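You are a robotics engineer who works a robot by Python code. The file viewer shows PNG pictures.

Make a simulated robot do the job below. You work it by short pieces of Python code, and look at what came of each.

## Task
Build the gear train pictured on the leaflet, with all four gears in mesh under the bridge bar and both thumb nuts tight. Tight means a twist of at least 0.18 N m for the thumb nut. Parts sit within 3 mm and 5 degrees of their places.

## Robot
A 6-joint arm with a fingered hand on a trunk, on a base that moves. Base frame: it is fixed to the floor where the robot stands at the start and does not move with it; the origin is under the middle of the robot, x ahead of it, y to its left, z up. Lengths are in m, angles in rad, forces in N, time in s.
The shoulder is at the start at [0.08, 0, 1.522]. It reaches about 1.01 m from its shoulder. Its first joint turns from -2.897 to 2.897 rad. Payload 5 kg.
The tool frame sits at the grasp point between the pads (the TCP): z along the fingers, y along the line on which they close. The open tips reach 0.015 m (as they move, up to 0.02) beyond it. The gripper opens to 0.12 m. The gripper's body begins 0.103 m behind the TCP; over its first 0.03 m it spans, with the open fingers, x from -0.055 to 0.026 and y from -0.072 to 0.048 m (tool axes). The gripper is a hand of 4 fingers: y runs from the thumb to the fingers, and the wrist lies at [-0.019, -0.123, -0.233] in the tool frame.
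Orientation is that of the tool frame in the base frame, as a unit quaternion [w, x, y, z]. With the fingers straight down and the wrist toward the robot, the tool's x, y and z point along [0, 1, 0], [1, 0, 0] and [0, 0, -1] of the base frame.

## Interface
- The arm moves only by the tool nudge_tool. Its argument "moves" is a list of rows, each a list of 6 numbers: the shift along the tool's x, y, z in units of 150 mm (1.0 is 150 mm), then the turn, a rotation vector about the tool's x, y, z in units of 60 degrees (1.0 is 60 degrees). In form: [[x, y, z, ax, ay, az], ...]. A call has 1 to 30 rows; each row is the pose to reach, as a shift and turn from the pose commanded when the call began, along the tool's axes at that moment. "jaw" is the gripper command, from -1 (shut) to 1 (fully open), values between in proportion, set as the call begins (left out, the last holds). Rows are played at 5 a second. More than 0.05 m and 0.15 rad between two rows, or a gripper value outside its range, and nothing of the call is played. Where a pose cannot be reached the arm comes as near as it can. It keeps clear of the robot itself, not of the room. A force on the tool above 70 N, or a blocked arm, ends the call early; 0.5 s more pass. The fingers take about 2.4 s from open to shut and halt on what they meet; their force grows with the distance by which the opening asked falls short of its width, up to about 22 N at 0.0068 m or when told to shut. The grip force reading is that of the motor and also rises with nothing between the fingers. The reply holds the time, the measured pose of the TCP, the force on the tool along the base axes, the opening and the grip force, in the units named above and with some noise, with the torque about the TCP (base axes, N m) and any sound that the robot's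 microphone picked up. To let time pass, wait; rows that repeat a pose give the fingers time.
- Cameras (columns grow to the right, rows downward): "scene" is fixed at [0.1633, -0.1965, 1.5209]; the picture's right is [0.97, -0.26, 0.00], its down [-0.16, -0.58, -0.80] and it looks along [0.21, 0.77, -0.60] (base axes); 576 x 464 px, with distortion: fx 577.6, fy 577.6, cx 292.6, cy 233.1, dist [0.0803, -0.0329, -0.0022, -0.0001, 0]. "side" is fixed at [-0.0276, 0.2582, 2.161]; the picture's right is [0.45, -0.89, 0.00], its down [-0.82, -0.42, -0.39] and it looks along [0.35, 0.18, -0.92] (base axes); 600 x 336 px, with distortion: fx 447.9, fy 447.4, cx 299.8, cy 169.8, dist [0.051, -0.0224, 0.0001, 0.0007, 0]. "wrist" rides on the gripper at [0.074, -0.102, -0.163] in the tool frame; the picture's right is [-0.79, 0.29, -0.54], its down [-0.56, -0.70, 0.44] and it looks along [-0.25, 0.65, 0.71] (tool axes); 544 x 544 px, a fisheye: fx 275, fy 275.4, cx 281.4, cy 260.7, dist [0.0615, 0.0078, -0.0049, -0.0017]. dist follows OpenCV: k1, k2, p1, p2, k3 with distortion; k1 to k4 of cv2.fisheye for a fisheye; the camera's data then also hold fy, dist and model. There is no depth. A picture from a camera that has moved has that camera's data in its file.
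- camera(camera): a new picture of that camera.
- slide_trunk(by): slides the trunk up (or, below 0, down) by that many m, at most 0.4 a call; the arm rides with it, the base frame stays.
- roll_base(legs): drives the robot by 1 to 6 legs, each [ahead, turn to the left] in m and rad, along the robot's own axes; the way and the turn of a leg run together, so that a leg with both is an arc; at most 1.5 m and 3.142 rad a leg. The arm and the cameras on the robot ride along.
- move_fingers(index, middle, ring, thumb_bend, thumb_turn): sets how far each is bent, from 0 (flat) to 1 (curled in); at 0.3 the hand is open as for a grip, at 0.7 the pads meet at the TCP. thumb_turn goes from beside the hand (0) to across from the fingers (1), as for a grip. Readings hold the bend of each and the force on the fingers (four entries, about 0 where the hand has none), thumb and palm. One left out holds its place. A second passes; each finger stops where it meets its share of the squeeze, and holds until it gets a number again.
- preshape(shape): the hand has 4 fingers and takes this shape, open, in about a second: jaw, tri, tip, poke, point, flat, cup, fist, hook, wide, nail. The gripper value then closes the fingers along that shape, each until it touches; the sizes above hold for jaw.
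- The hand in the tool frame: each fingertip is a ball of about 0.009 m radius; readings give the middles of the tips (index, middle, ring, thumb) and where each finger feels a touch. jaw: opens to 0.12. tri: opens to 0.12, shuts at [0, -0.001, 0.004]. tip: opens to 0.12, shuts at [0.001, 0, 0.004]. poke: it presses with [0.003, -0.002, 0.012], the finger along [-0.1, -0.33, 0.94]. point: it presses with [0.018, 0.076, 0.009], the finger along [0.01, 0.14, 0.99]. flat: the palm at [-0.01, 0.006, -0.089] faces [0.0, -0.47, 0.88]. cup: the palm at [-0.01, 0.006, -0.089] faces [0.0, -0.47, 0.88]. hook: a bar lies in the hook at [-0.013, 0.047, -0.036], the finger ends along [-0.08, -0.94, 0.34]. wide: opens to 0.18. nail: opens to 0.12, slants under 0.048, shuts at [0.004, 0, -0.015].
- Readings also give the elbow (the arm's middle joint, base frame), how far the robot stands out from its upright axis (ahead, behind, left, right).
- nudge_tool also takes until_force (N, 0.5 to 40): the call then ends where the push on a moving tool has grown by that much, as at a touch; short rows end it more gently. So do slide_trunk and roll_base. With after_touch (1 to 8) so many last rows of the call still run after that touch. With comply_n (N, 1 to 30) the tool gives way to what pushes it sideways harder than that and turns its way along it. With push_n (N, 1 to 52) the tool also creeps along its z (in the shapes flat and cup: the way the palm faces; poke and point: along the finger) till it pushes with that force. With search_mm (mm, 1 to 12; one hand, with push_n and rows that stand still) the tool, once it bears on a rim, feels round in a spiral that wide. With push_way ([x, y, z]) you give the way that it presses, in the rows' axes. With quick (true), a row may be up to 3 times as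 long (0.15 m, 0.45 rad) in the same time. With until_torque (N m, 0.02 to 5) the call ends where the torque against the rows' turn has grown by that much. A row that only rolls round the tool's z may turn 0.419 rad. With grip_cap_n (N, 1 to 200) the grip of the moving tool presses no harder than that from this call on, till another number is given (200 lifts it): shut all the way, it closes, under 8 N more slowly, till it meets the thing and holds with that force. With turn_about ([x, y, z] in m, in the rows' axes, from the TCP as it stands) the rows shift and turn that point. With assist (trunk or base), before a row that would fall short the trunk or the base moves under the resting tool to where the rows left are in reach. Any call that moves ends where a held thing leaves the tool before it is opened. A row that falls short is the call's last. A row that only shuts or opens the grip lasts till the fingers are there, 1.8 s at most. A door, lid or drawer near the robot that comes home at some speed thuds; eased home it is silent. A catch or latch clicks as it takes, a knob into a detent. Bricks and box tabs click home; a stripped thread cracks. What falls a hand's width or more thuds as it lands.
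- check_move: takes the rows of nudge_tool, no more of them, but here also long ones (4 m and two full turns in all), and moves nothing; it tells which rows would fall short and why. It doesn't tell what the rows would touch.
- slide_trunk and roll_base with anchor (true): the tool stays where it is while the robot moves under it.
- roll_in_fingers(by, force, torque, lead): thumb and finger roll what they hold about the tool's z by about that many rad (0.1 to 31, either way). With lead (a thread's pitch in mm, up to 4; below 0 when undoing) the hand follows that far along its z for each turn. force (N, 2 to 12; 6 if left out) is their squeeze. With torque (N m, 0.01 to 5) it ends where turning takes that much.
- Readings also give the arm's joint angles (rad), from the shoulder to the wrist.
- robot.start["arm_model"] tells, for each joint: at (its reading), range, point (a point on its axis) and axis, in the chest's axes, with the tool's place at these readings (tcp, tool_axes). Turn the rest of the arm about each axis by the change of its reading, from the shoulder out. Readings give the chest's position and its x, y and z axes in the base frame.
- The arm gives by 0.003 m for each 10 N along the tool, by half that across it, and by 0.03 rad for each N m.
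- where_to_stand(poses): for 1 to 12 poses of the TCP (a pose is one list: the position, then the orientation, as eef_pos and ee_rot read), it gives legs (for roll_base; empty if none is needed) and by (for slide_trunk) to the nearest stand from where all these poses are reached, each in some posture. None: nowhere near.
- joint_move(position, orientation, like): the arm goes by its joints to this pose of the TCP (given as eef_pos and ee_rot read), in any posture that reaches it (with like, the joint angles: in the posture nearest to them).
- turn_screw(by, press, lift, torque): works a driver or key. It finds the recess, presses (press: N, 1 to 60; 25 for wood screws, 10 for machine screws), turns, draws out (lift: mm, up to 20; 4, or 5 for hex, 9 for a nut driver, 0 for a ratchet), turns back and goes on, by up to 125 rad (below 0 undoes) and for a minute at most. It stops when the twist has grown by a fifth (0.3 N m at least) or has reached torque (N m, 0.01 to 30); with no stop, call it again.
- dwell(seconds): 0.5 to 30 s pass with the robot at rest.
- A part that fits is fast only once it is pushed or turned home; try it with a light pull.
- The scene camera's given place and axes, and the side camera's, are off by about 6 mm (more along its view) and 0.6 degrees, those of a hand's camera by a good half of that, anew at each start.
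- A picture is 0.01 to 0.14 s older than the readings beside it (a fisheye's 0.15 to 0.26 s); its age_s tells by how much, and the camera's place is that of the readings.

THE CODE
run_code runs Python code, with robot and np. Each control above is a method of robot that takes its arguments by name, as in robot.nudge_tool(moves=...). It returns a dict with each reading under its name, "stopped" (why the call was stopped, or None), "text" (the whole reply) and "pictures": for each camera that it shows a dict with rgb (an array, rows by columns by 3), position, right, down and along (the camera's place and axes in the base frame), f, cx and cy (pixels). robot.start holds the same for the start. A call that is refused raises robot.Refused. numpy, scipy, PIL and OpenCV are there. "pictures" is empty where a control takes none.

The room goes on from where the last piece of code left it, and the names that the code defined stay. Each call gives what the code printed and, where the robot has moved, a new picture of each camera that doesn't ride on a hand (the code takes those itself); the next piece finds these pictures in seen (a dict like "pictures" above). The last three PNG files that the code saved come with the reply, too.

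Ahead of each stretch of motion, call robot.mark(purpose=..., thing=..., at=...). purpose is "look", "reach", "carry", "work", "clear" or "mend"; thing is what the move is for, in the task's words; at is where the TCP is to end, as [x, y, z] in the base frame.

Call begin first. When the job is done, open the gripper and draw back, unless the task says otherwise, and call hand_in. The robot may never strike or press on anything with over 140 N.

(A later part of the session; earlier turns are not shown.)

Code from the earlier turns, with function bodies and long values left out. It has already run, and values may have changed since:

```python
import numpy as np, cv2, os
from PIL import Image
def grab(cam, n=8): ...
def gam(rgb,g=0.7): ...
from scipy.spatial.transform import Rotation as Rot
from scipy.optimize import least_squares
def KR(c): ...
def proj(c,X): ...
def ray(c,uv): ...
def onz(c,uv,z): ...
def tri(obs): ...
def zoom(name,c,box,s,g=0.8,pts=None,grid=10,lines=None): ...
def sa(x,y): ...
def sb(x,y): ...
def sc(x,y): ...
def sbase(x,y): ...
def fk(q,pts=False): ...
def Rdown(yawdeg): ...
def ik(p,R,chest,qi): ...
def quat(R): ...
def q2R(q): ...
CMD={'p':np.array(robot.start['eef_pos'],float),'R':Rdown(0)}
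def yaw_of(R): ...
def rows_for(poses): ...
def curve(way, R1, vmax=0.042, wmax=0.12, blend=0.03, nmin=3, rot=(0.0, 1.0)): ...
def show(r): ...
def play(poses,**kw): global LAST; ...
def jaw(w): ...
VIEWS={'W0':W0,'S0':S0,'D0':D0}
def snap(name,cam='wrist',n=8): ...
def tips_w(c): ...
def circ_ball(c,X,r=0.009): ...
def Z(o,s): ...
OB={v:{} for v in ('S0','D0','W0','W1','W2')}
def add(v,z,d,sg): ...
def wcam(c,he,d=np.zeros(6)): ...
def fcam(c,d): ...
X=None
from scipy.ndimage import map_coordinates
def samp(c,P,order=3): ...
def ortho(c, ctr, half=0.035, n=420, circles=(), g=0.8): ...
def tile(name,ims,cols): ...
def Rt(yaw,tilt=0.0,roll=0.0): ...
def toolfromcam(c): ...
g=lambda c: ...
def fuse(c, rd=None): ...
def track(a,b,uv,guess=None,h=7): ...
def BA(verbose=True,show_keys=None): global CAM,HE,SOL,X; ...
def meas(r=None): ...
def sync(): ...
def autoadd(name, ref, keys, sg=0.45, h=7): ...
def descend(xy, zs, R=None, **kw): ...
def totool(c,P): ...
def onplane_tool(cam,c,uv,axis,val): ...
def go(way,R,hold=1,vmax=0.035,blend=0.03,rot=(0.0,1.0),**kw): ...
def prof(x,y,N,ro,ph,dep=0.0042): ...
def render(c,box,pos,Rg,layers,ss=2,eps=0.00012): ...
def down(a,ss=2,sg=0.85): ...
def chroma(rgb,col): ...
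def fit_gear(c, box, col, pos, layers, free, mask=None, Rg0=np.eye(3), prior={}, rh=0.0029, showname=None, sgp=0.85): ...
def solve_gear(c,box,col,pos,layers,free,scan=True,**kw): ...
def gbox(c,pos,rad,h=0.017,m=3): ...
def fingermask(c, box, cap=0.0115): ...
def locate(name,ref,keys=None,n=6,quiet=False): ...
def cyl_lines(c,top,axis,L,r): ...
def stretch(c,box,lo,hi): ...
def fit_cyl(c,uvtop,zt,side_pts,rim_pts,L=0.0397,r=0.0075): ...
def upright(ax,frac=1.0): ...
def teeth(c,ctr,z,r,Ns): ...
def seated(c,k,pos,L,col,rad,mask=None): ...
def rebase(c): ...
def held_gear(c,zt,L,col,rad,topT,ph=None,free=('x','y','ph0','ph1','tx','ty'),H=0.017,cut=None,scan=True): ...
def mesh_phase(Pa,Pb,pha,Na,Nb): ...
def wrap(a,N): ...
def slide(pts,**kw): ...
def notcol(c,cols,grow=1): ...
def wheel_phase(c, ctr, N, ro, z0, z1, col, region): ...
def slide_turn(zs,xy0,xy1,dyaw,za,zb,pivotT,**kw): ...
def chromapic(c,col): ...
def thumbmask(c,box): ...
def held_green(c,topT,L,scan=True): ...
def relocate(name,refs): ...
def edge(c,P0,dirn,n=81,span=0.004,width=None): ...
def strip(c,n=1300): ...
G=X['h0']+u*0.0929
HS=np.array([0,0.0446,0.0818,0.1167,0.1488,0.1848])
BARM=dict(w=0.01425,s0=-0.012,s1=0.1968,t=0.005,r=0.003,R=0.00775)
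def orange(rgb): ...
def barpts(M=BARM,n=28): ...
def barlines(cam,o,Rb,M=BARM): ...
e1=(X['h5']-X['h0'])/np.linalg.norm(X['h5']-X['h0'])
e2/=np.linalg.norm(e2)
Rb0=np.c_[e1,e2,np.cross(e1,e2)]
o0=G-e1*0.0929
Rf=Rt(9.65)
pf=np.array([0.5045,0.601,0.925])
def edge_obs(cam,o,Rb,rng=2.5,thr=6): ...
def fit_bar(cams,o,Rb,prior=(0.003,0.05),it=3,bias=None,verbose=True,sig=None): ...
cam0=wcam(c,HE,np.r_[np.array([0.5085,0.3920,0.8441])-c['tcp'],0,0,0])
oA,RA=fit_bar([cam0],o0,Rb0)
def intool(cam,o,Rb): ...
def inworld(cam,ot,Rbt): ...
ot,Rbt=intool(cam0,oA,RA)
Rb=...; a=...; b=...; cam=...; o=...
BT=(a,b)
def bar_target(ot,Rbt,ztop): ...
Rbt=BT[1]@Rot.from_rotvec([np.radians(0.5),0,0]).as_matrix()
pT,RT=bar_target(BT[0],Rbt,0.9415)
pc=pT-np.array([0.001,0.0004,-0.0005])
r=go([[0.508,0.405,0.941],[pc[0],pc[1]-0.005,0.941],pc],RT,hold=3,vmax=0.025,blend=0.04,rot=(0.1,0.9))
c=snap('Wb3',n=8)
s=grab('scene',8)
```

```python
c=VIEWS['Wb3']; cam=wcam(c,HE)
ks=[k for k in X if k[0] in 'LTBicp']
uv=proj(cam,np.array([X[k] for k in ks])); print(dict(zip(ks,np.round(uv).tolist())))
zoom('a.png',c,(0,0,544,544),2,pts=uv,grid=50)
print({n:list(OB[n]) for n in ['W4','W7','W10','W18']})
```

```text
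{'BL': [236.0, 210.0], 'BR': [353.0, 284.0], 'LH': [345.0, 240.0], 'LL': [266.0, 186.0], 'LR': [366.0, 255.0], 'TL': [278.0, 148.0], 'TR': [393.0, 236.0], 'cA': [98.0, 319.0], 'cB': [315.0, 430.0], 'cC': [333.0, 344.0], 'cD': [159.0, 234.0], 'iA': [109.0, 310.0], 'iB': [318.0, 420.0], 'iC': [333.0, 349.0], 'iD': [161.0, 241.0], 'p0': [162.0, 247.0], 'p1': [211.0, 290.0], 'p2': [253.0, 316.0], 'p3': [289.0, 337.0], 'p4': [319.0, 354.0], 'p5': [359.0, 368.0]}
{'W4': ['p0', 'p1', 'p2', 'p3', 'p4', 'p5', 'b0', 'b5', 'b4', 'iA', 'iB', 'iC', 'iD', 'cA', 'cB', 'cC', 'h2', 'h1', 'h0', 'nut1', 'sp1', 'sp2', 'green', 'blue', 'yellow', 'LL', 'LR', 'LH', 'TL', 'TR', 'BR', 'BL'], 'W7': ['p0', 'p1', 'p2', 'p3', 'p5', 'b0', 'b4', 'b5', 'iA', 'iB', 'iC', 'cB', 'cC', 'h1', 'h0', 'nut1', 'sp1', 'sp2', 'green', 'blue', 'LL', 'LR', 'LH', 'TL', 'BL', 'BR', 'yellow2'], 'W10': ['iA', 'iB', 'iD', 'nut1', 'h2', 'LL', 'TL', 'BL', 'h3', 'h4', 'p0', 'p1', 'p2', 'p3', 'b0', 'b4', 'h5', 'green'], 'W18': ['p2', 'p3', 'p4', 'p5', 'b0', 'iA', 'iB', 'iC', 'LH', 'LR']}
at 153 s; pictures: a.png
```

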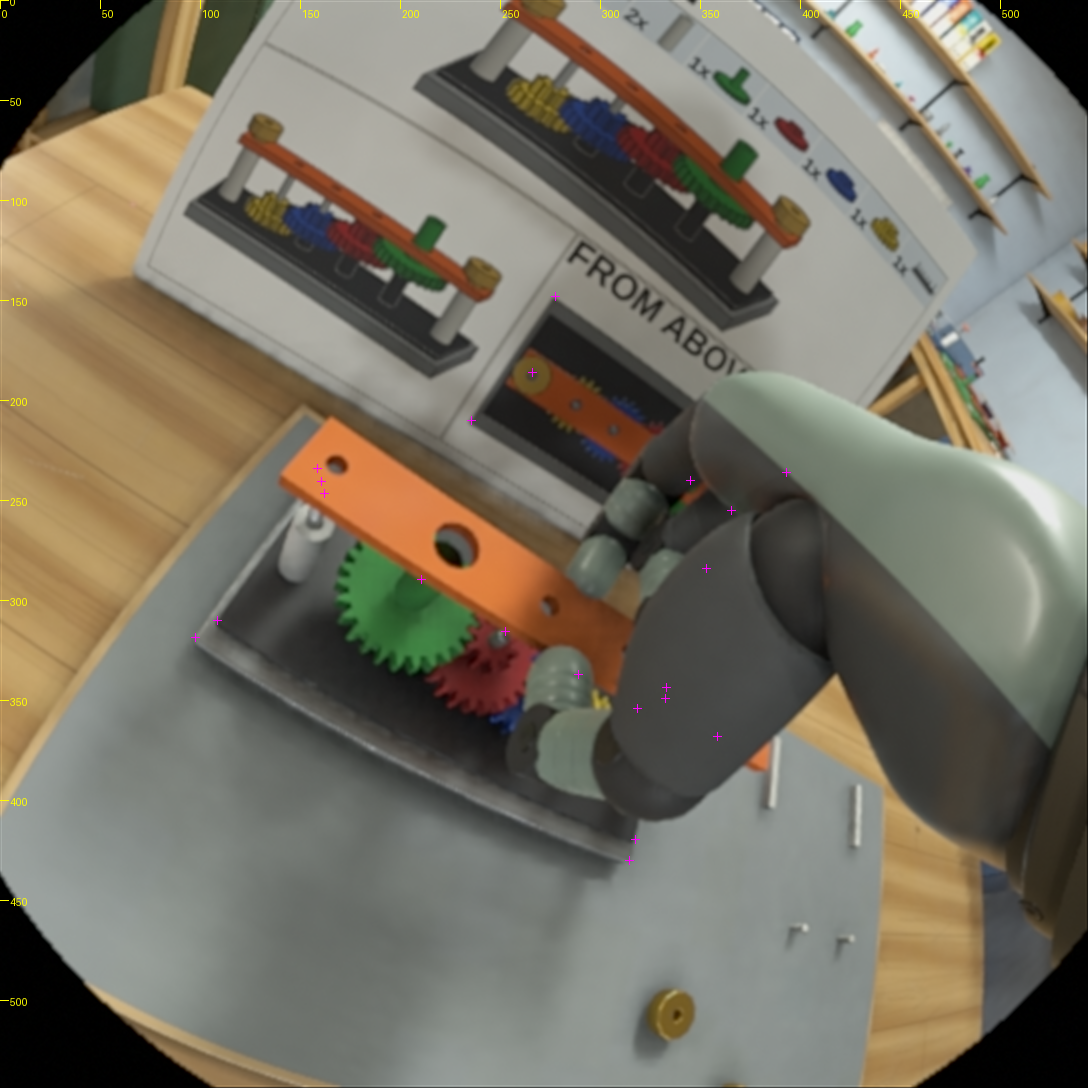

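```python
o3=relocate('Wb3',{'W7':['iA','LL','TL','BL','nut1','cB'],'W10':['iA','LL','TL','BL','nut1'],'W4':['cA','iA','LL','TL','BL','nut1']})
Sc=fcam(VIEWS['Sb3'],SOL.x[6:12])
def report(o,Rb,ztag=''):
    for i in range(6):
        h=o+Rb@np.array([HS[i],0,-0.005]); print(' h%d bottom z %.4f  post-hole mm'%(i,h[2]),np.round((X['p%d'%i]-h)[:2]*1000,2))
    print(' yaw',np.round(np.degrees(np.arctan2(-Rb[1,0],-Rb[0,0])),2),'pitch',np.round(np.degrees(Rb[2,0]),2),'roll',np.round(np.degrees(Rb[2,1]),2))
ow,Rw=fit_bar([o3],*inworld(o3,*BT)); report(ow,Rw); print(np.round(intool(o3,ow,Rw)[0],4),np.round(intool(o3,ow,Rw)[1],3))
ow2,Rw2=fit_bar([o3,Sc],ow,Rw); report(ow2,Rw2)
zoom('a.png',VIEWS['Wb3'],(130,190,400,400),4,lines=barlines(o3,ow,Rw),pts=proj(o3,np.array([X['p0'],X['p2']])))
zoom('b.png',Sc,(320,160,410,260),10,lines=barlines(Sc,ow,Rw),pts=proj(Sc,np.array([X['p%d'%i] for i in range(6)])))
```

```text
Wb3 seen [0.5056 0.6004 0.9257] [ 1.4  0.6  0.8  0.2  4.2 -2.2] {'iA': 0.1, 'LL': 0.3, 'TL': 0.4, 'BL': 0.1, 'nut1': 0.2, 'cB': 1.1, 'cA': 13.5}
n [137] res 0.11 d mm [ 0.12  0.2  -0.21] deg [0.34 0.53 0.45] sd [0.05 0.18 0.26 0.2  0.24 0.16]
 h0 bottom z 0.9376  post-hole mm [-0.89 -0.  ]
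 h1 bottom z 0.9370  post-hole mm [-1.16 -0.01]
 h2 bottom z 0.9365  post-hole mm [-1.37 -0.07]
 h3 bottom z 0.9361  post-hole mm [-1.58 -0.22]
 h4 bottom z 0.9357  post-hole mm [-1.76 -0.18]
 h5 bottom z 0.9352  post-hole mm [-1.97 -0.14]
 yaw 99.99 pitch -0.75 roll -0.77
[ 0.0962 -0.0015 -0.0171] [[-1.     0.019 -0.015]
 [ 0.019  1.     0.017]
 [ 0.015  0.017 -1.   ]]
n [138, 161] res 0.18 d mm [-0.08 -0.76  0.92] deg [ 0.04 -0.7  -0.58] sd [0.04 0.09 0.11 0.19 0.07 0.06]
 h0 bottom z 0.9374  post-hole mm [-1.07 -0.04]
 h1 bottom z 0.9374  post-hole mm [-0.91  0.02]
 h2 bottom z 0.9373  post-hole mm [-0.75  0.03]
 h3 bottom z 0.9373  post-hole mm [-0.62 -0.06]
 h4 bottom z 0.9373  post-hole mm [-0.48  0.04]
 h5 bottom z 0.9373  post-hole mm [-0.34  0.14]
 yaw 99.42 pitch -0.04 roll -0.73
at 153 s; pictures: a.png, b.png
```

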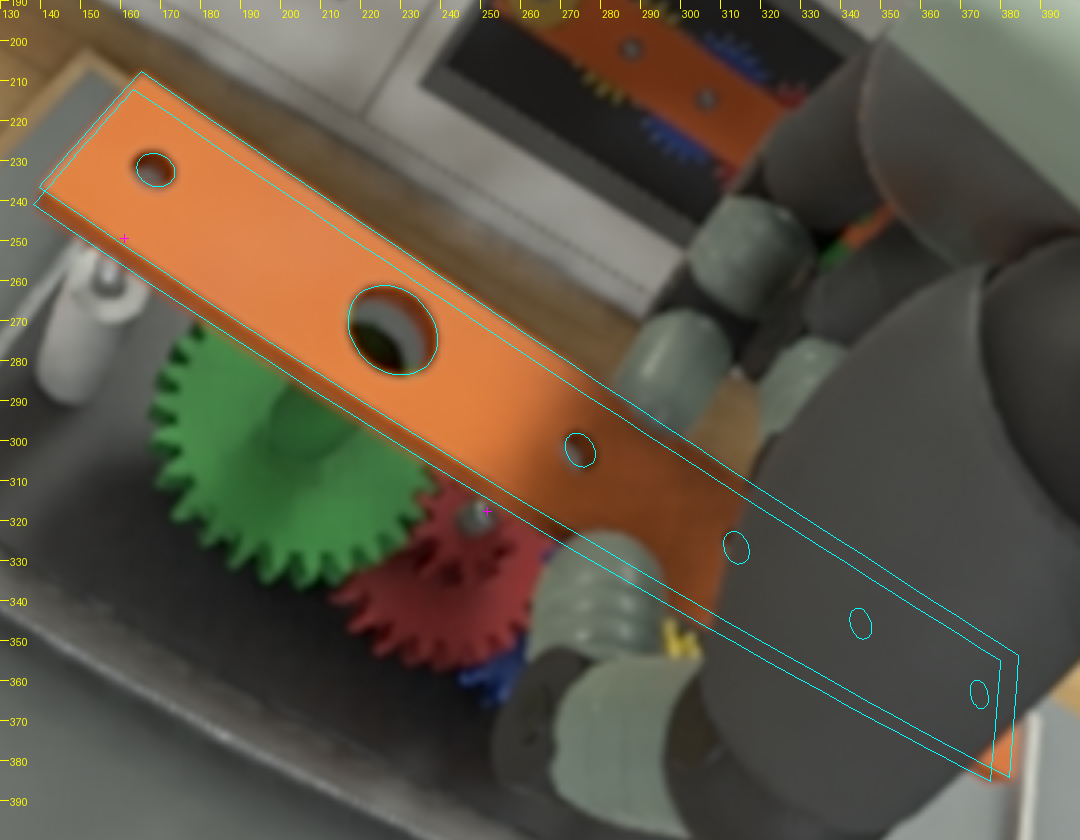

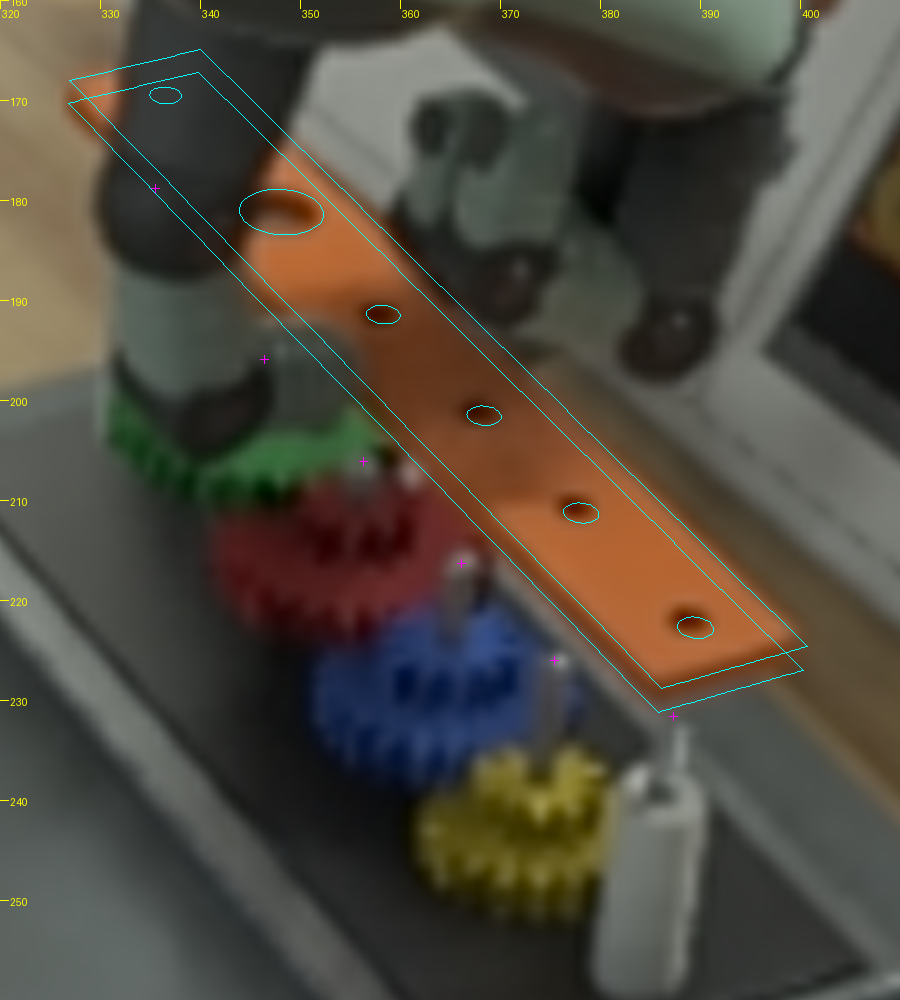

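```python
BW=(ow2,Rw2); BT=intool(o3,ow2,Rw2)
p=CMD['p'].copy(); R0=CMD['R'].copy(); R1=Rot.from_rotvec([0,0,np.radians(0.25)]).as_matrix()@R0
xy=p[:2]+[-0.00095,0.0]
robot.mark(purpose='carry',thing='bridge bar',at=[float(xy[0]),float(xy[1]),0.893])
poses=[(np.r_[p[:2]+(xy-p[:2])*min(1,f),p[2]-dz],R1) for f,dz in [(0.7,0.001),(1,0.0025),(1,0.004),(1,0.0052),(1,0.0064),(1,0.0076),(1,0.0088),(1,0.010),(1,0.010),(1,0.010)]]
r=play(poses,until_force=2.5)
def barcheck(tag,refs={'W7':['iA','LL','TL','BL','nut1'],'W10':['iA','LL','TL','BL','nut1']},box=(130,190,400,400)):
    global BT,BW,Sc,oW
    c=snap('W'+tag,n=8); fuse(c); VIEWS['S'+tag]=grab('scene',10)
    oW=relocate('W'+tag,refs); Sc=fcam(VIEWS['S'+tag],SOL.x[6:12])
    ow,Rw=fit_bar([oW],*inworld(oW,*BT)); ow,Rw=fit_bar([oW,Sc],ow,Rw); report(ow,Rw)
    BW=(ow,Rw); BT=intool(oW,ow,Rw); print(np.round(BT[0],4),np.round(BT[1],3))
    zoom('a.png',c,box,4,lines=barlines(oW,ow,Rw)[2:])
    zoom('b.png',Sc,(320,165,410,265),10,lines=barlines(Sc,ow,Rw)[2:])
barcheck('b4')
```

```text
t 154.8 stop: None | pos [0.503, 0.5997, 0.916] cmd [0.5025 0.5998 0.9161] yaw 9.08 z [ 7.2e-03 -8.0e-04 -1.0e+00] F [-0.7, 0.4, -0.3] T [0.0, 0.03, 0.01] w 0.022 gf 10.1 ff [9.3, 0.0, 0.0, 0.0, 9.3, 0.0]
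   >> mean force: [-0.13, -0.39, -0.51]
   >> touch: [[0.0043, 0.0127, -0.0151], -, -, [0.0027, -0.0149, -0.0167]]
Wb4 seen [0.504  0.6003 0.916 ] [ 0.9  0.6  0.1 -0.1  2.7 -2.2] {'iA': 0.7, 'LL': 0.3, 'TL': 0.3, 'BL': 0.1, 'nut1': 0.2}
n [141] res 0.12 d mm [-0.05  0.39 -0.51] deg [-0.63  0.15  0.23] sd [0.07 0.12 0.16 0.2  0.13 0.09]
n [139, 161] res 0.2 d mm [ 0.06 -0.54  0.69] deg [-0.21 -0.12 -0.12] sd [0.08 0.12 0.17 0.2  0.09 0.07]
 h0 bottom z 0.9279  post-hole mm [1.06 0.11]
 h1 bottom z 0.9278  post-hole mm [1.1  0.16]
 h2 bottom z 0.9278  post-hole mm [1.15 0.15]
 h3 bottom z 0.9278  post-hole mm [1.18 0.04]
 h4 bottom z 0.9277  post-hole mm [1.23 0.12]
 h5 bottom z 0.9277  post-hole mm [1.27 0.21]
 yaw 99.58 pitch -0.04 roll -1.48
[ 0.0963 -0.0016 -0.0172] [[-1.     0.011 -0.003]
 [ 0.011  0.999  0.031]
 [ 0.004  0.031 -1.   ]]
at 155 s; pictures: scene, side, a.png, b.png
```

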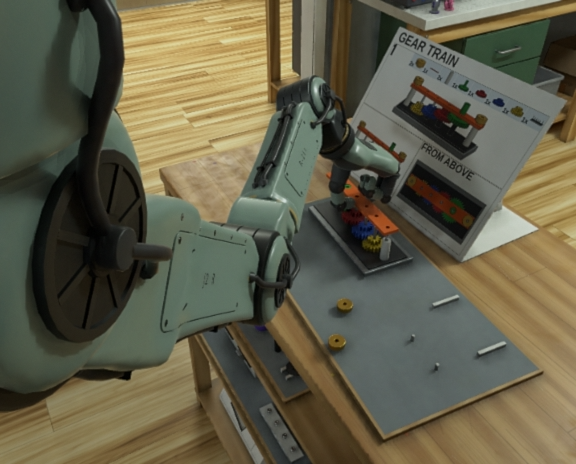

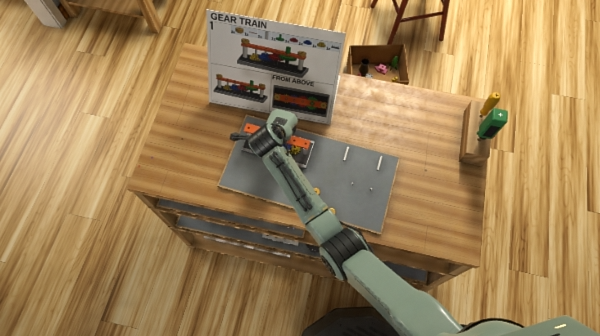

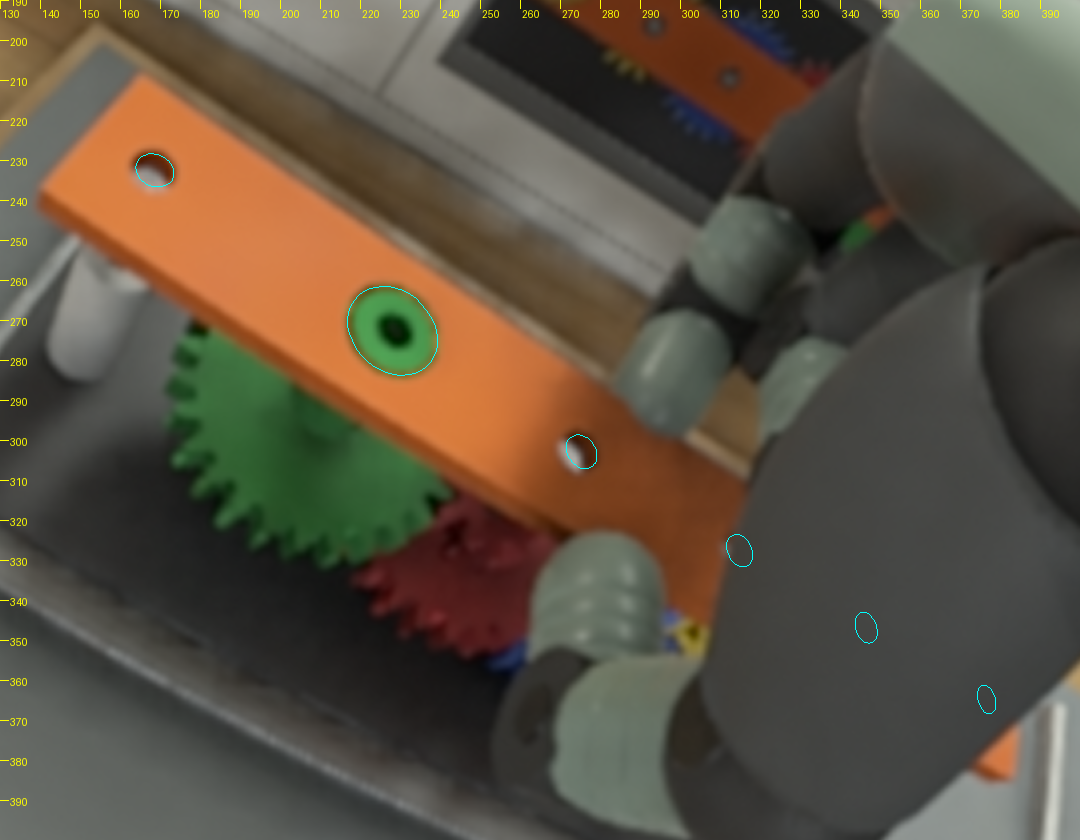

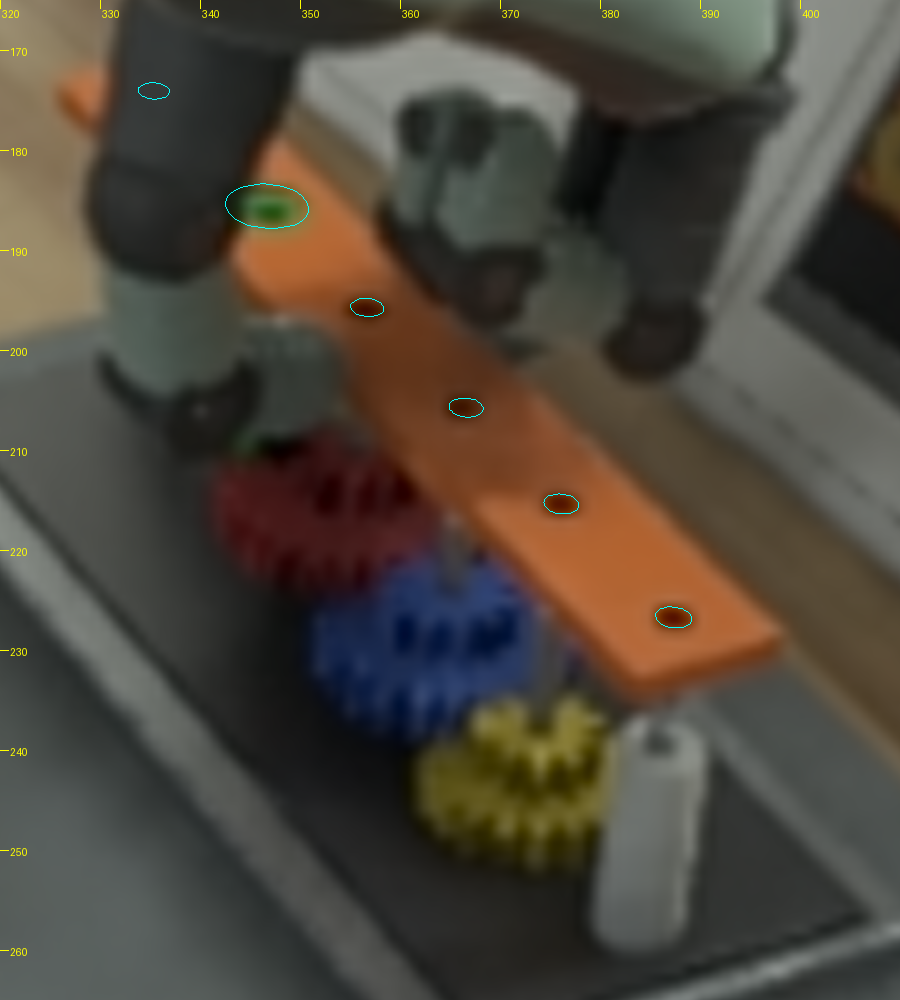

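```python
p=CMD['p'].copy(); xy=p[:2]+[0.0007,0.0001]
poses=[(np.r_[p[:2]+(xy-p[:2])*min(1,f),p[2]-dz],CMD['R']) for f,dz in [(0.7,0.001),(1,0.0025),(1,0.004),(1,0.0052),(1,0.0064),(1,0.0076),(1,0.0088),(1,0.010),(1,0.0112),(1,0.0112),(1,0.0112)]]
r=play(poses,until_force=2.5)
barcheck('b5')
```

```text
t 157.2 stop: None | pos [0.5042, 0.5998, 0.9035] cmd [0.5032 0.5999 0.9049] yaw 9.08 z [ 7.2e-03 -8.0e-04 -1.0e+00] F [0.9, -0.8, 0.7] T [-0.02, 0.0, -0.03] w 0.022 gf 10.1 ff [9.3, 0.0, 0.1, 0.1, 9.2, 0.0]
   >> mean force: [0.3, -0.39, -0.27]
   >> touch: [[0.0038, 0.0135, -0.0152], -, -, [0.0031, -0.0156, -0.0163]]
Wb5 seen [0.5048 0.6001 0.9041] [ 0.8  0.4  0.5  0.   2.5 -1.5] {'iA': 1.1, 'LL': 0.2, 'TL': 0.3, 'BL': 0.5, 'nut1': 0.2}
n [122] res 0.14 d mm [ 0.12  0.56 -0.7 ] deg [0.53 0.43 0.26] sd [0.07 0.12 0.14 0.24 0.13 0.1 ]
n [123, 146] res 0.15 d mm [-0.24 -0.14  0.11] deg [ 0.44 -0.56 -0.43] sd [0.05 0.1  0.12 0.19 0.1  0.08]
 h0 bottom z 0.9152  post-hole mm [-0.42  0.06]
 h1 bottom z 0.9153  post-hole mm [-0.29  0.12]
 h2 bottom z 0.9153  post-hole mm [-0.16  0.13]
 h3 bottom z 0.9153  post-hole mm [-0.05  0.03]
 h4 bottom z 0.9154  post-hole mm [0.06 0.12]
 h5 bottom z 0.9154  post-hole mm [0.18 0.22]
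 yaw 99.46 pitch 0.08 roll -0.51
[ 0.0964 -0.0009 -0.0163] [[-1.     0.008 -0.001]
 [ 0.008  1.     0.014]
 [ 0.001  0.014 -1.   ]]
at 157 s; pictures: scene, side, a.png, b.png
```

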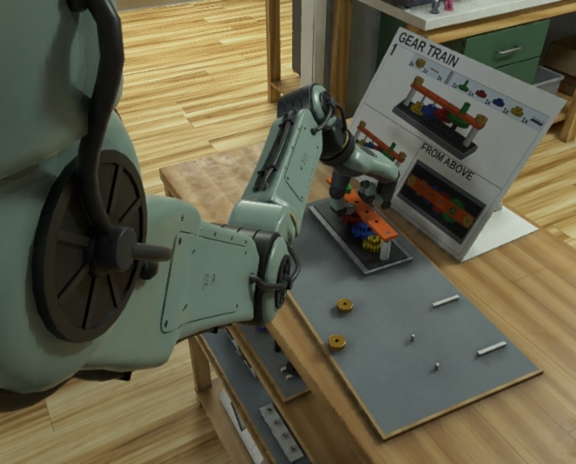

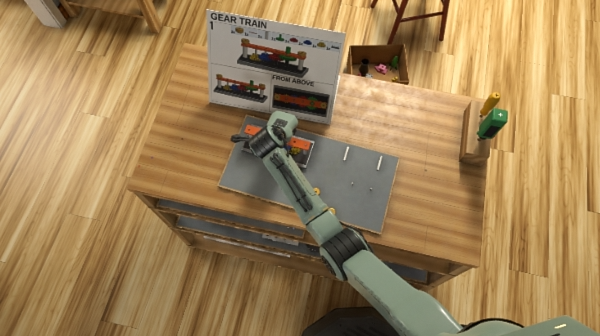

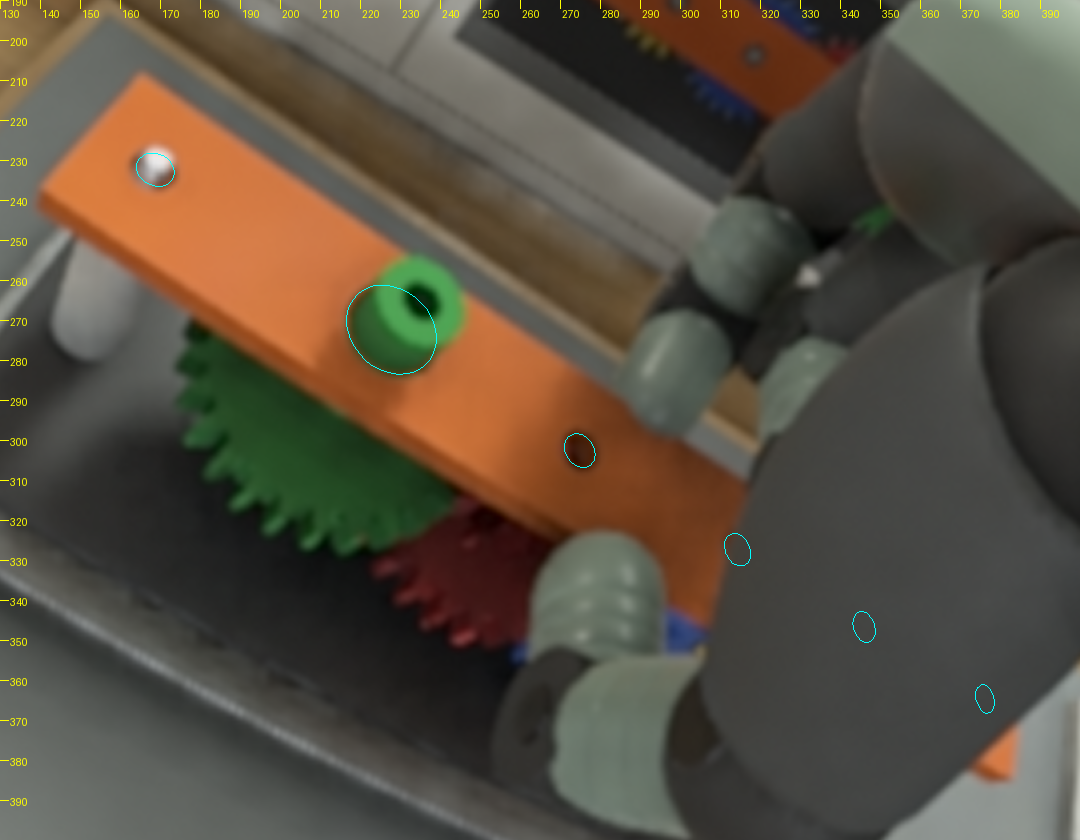

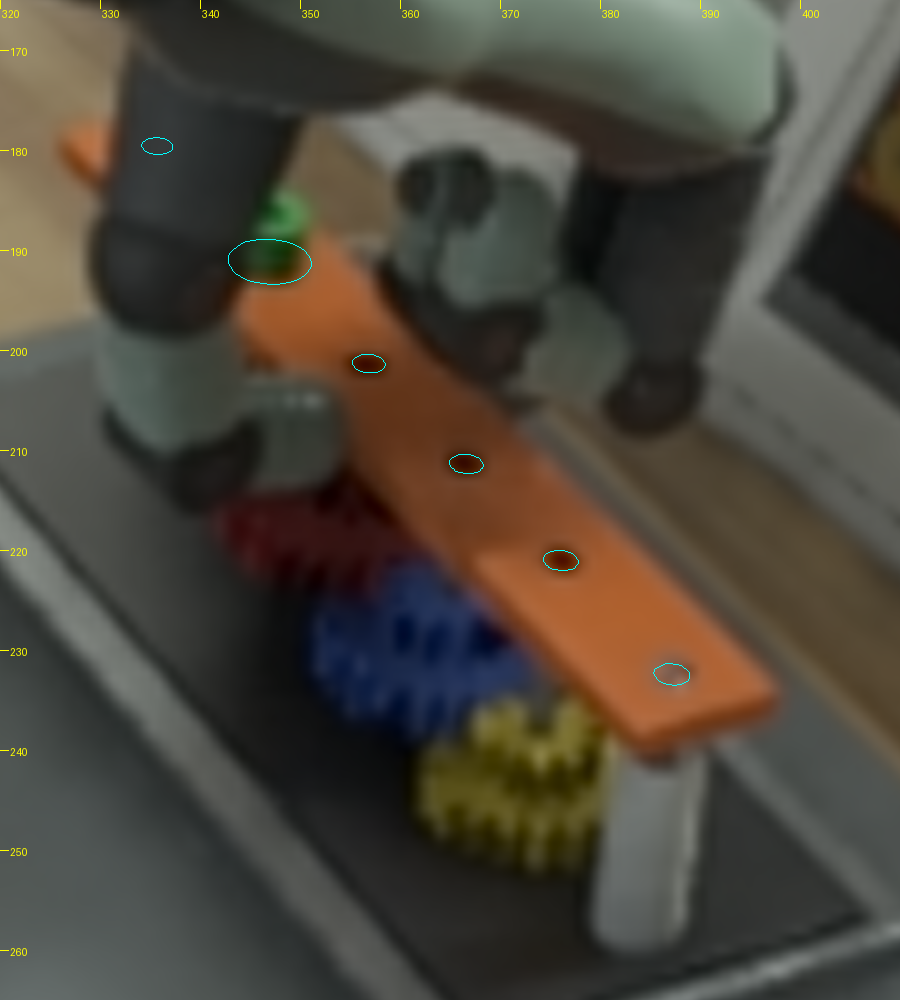

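```python
p=CMD['p'].copy()
r=descend(p[:2],[p[2]-dz for dz in (0.0015,0.003,0.0045,0.0058,0.007,0.0082,0.0093,0.0103,0.0112,0.012,0.0127)],until_force=2.5)
barcheck('b6')
```

```text
t 160.0 stop: stopped in row 11: the force on the tool changed by as much as was asked; the commanded pose now lies on the row's line, as far along as the tool got | pos [0.5036, 0.6004, 0.8952] cmd [0.5032 0.5999 0.8922] yaw 9.08 z [ 7.2e-03 -8.0e-04 -1.0e+00] F [0.6, 1.4, 1.4] T [0.0, -0.01, 0.01] w 0.0223 gf 10.4 ff [9.9, 0.0, 0.0, 0.0, 9.4, 0.1]
   >> touch: [[0.0033, 0.0137, -0.0149], -, -, [0.0026, -0.0144, -0.0164]]
   >> stopped in row 11: the force on the tool changed by as much as was asked; the commanded pose now lies on the row's line, as far along as the tool got
Wb6 seen [0.5042 0.601  0.8942] [ 0.5  0.5 -0.4  0.1  1.6 -1.5] {'iA': 0.9, 'LL': 0.2, 'TL': 0.3, 'BL': 0.2, 'nut1': 0.3}
n [117] res 0.13 d mm [ 0.12  0.38 -0.1 ] deg [-0.1   0.41  0.37] sd [0.06 0.14 0.17 0.23 0.13 0.1 ]
n [117, 130] res 0.18 d mm [-0.02 -0.47  0.68] deg [-0.02 -0.38 -0.26] sd [0.05 0.12 0.15 0.2  0.1  0.08]
 h0 bottom z 0.9059  post-hole mm [ 0.35 -0.64]
 h1 bottom z 0.9059  post-hole mm [ 0.43 -0.59]
 h2 bottom z 0.9060  post-hole mm [ 0.52 -0.59]
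 h3 bottom z 0.9060  post-hole mm [ 0.59 -0.69]
 h4 bottom z 0.9060  post-hole mm [ 0.68 -0.6 ]
 h5 bottom z 0.9061  post-hole mm [ 0.76 -0.51]
 yaw 99.52 pitch 0.06 roll -0.53
[ 0.0963 -0.0012 -0.017 ] [[-1.     0.009 -0.001]
 [ 0.009  1.     0.016]
 [ 0.002  0.016 -1.   ]]
at 160 s; pictures: scene, side, a.png, b.png
```

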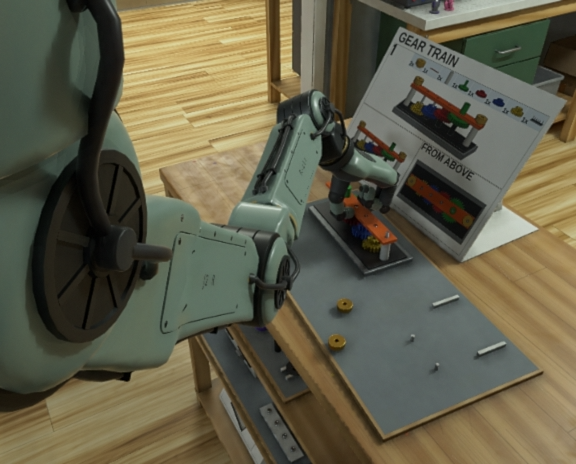

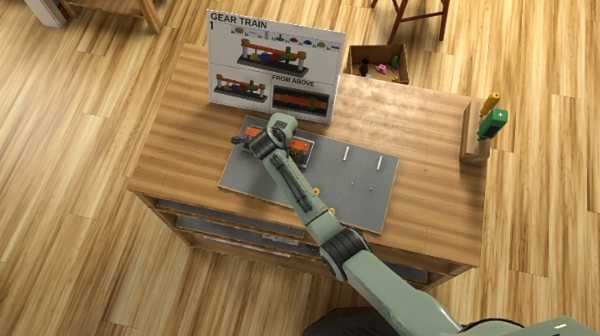

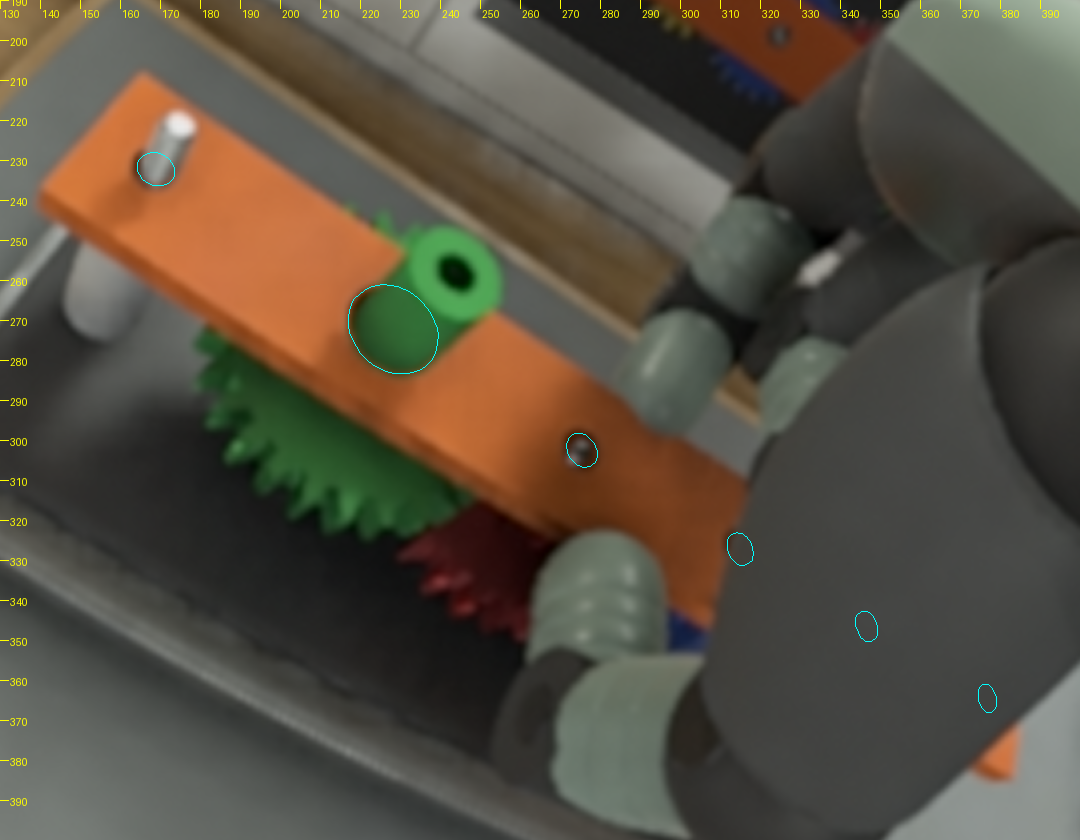

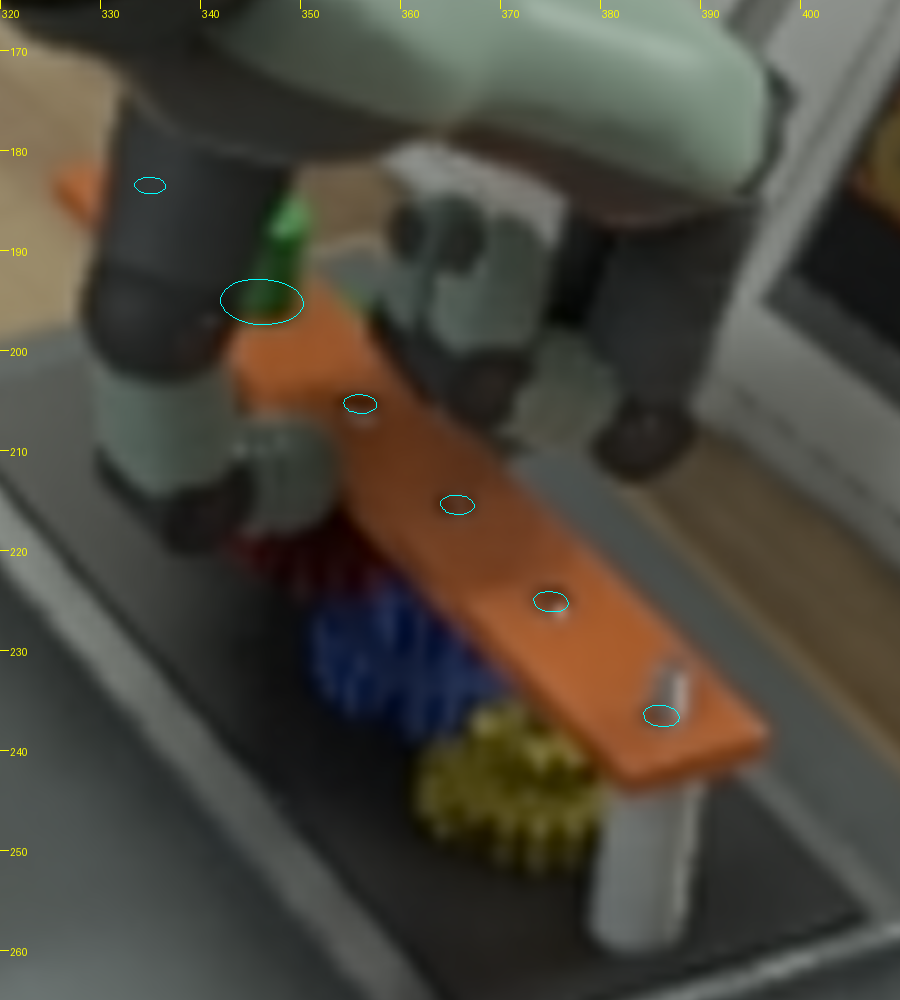

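```python
BARSEAT=BW
views=[cam0]+[CAM[n] for n in ('W17','W39') if n in CAM]
print([n for n in CAM])
rows=[]
for k in ('nut1','nut2'):
    rows.append(np.hstack([ortho(v,X[k],half=0.02,n=360,circles=(0.013,0.0025)) for v in views]))
Image.fromarray(np.vstack(rows)).save('a.png')
zoom('b.png',VIEWS['Wb0'],(80,170,250,240),6.5)
zoom('c.png',VIEWS['Wb6'],(135,200,205,280),12)
```

```text
['S0', 'D0', 'W0', 'W1', 'W2', 'W4', 'W7', 'W10', 'W18', 'W17', 'W39']
at 160 s; pictures: a.png, b.png, c.png
```

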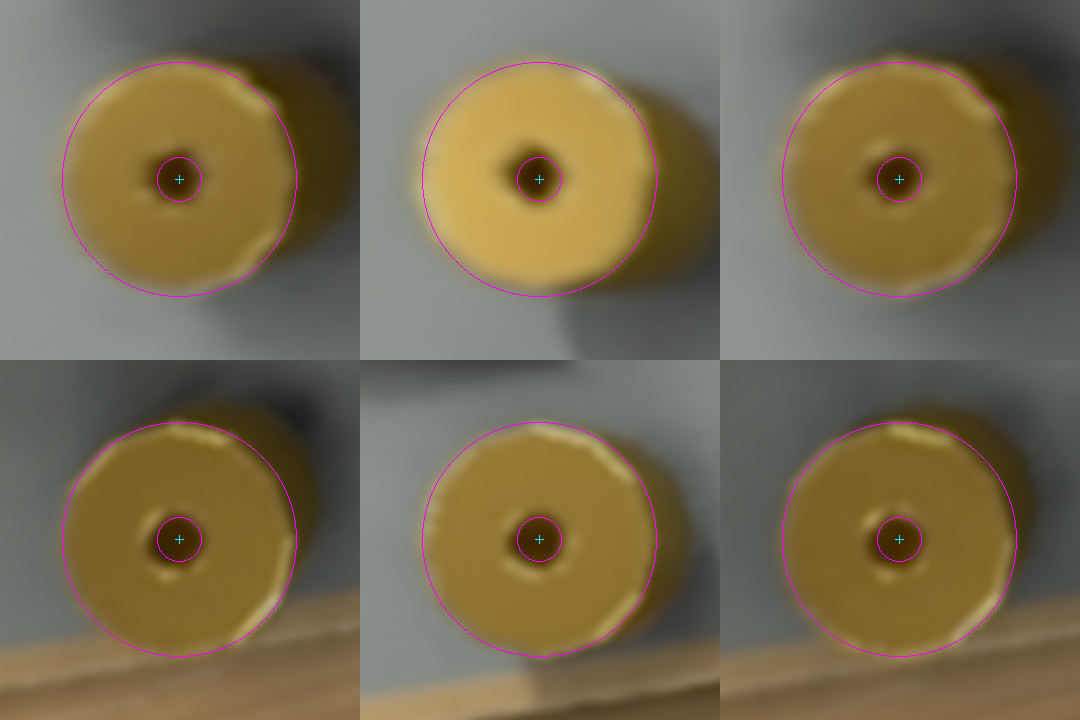

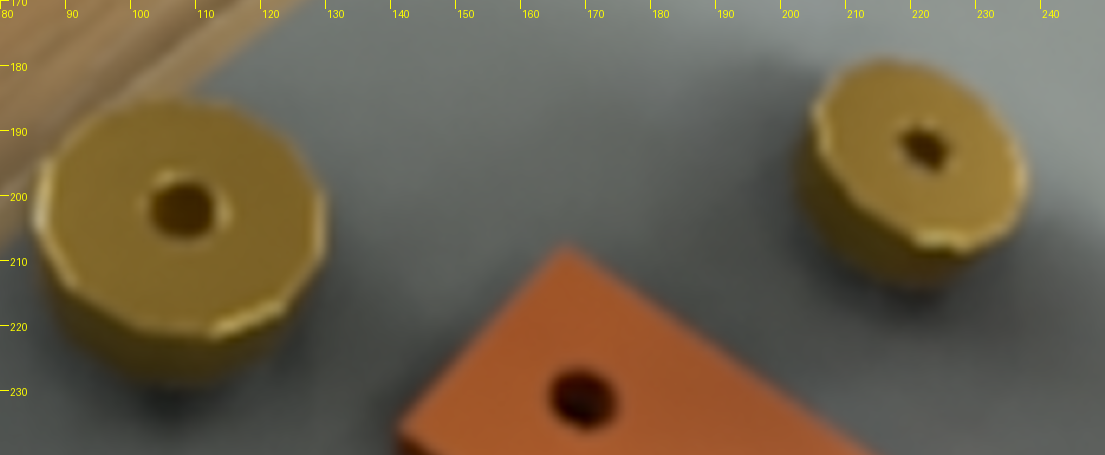

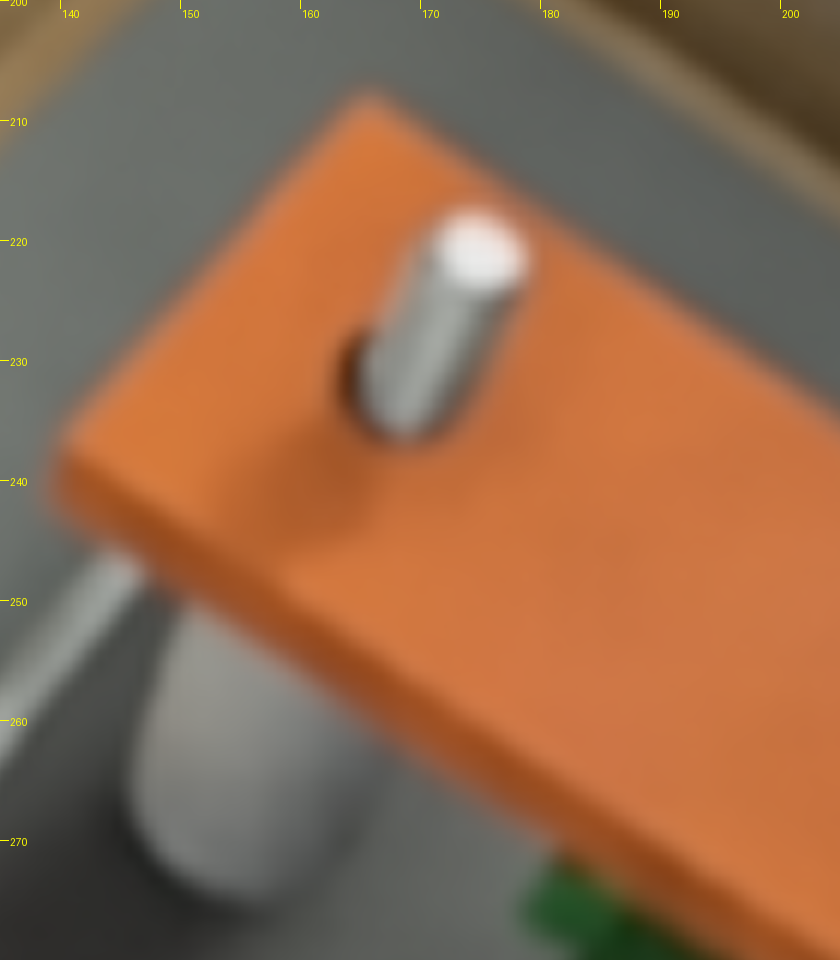

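```python
CMD['p'][2]=0.8942
p=CMD['p'].copy()
robot.mark(purpose='clear',thing='bridge bar',at=[0.503,0.6,0.92])
r=play([(p,CMD['R']),(p+[0,0,0.004],CMD['R']),(p+[0,0,0.013],CMD['R']),(p+[0,0,0.024],CMD['R'])],jaw=jaw(0.038))
PN=np.array([0.0038,-0.001,0])
Rn=Rt(49); tn=X['nut1']-Rn@PN-[0.0008,0.0002,0]; tn[2]=0.8495
robot.mark(purpose='reach',thing='thumb nut',at=[float(tn[0]),float(tn[1]),0.844])
r=go([[p[0]-0.01,p[1]-0.01,0.942],[tn[0],tn[1],0.905],tn],Rn,hold=2,vmax=0.035,blend=0.035,rot=(0.1,0.8))
c=snap('Wn0',n=8); fuse(c); VIEWS['Sn0']=grab('scene',10)
cam=wcam(c,HE); ks=[k for k in X if k[0] in 'LTBicpn']; uv=proj(cam,np.array([X[k] for k in ks])); print(dict(zip(ks,np.round(uv).tolist())))
zoom('a.png',c,(0,0,544,544),2,pts=uv,grid=50)
zoom('b.png',VIEWS['Sn0'],(300,160,420,280),8)
print({k:r[k] for k in ['grip_width','fingertips']})
```

```text
t 162.0 stop: None | pos [0.5034, 0.599, 0.9175] cmd [0.5032 0.5999 0.9182] yaw 9.08 z [ 7.2e-03 -8.0e-04 -1.0e+00] F [-0.7, 0.0, -0.3] T [-0.02, 0.03, -0.01] w 0.038 gf 0.1 ff [0.0, 0.0, 0.0, 0.0, 0.0, 0.0]
t 164.7 stop: None | pos [0.4192, 0.4223, 0.849] cmd [0.4176 0.4237 0.8495] yaw 49.04 z [-0.0068  0.0047 -1.    ] F [0.2, -0.8, -0.2] T [0.01, 0.01, 0.03] w 0.0383 gf 0.1 ff [0.1, 0.0, 0.0, 0.1, 0.0, 0.0]
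   >> mean force: [0.25, -0.25, -0.13]
{'BL': [336.0, 126.0], 'BR': [405.0, 222.0], 'LH': [409.0, 177.0], 'LL': [363.0, 117.0], 'LR': [424.0, 199.0], 'TL': [379.0, 97.0], 'TR': [452.0, 192.0], 'cA': [226.0, 85.0], 'cB': [312.0, 235.0], 'cC': [366.0, 224.0], 'cD': [283.0, 98.0], 'iA': [236.0, 85.0], 'iB': [320.0, 228.0], 'iC': [364.0, 220.0], 'iD': [283.0, 97.0], 'nut1': [283.0, 311.0], 'nut2': [271.0, 435.0], 'p0': [289.0, 60.0], 'p1': [301.0, 90.0], 'p2': [317.0, 111.0], 'p3': [334.0, 134.0], 'p4': [350.0, 157.0], 'p5': [379.0, 179.0]}
{'grip_width': 0.0383, 'fingertips': [[0.0028, 0.029, -0.0148], [-0.012, -0.004, -0.056], [-0.0326, -0.0082, -0.066], [0.003, -0.0295, -0.0156]]}
at 165 s; pictures: scene, side, a.png, b.png
```

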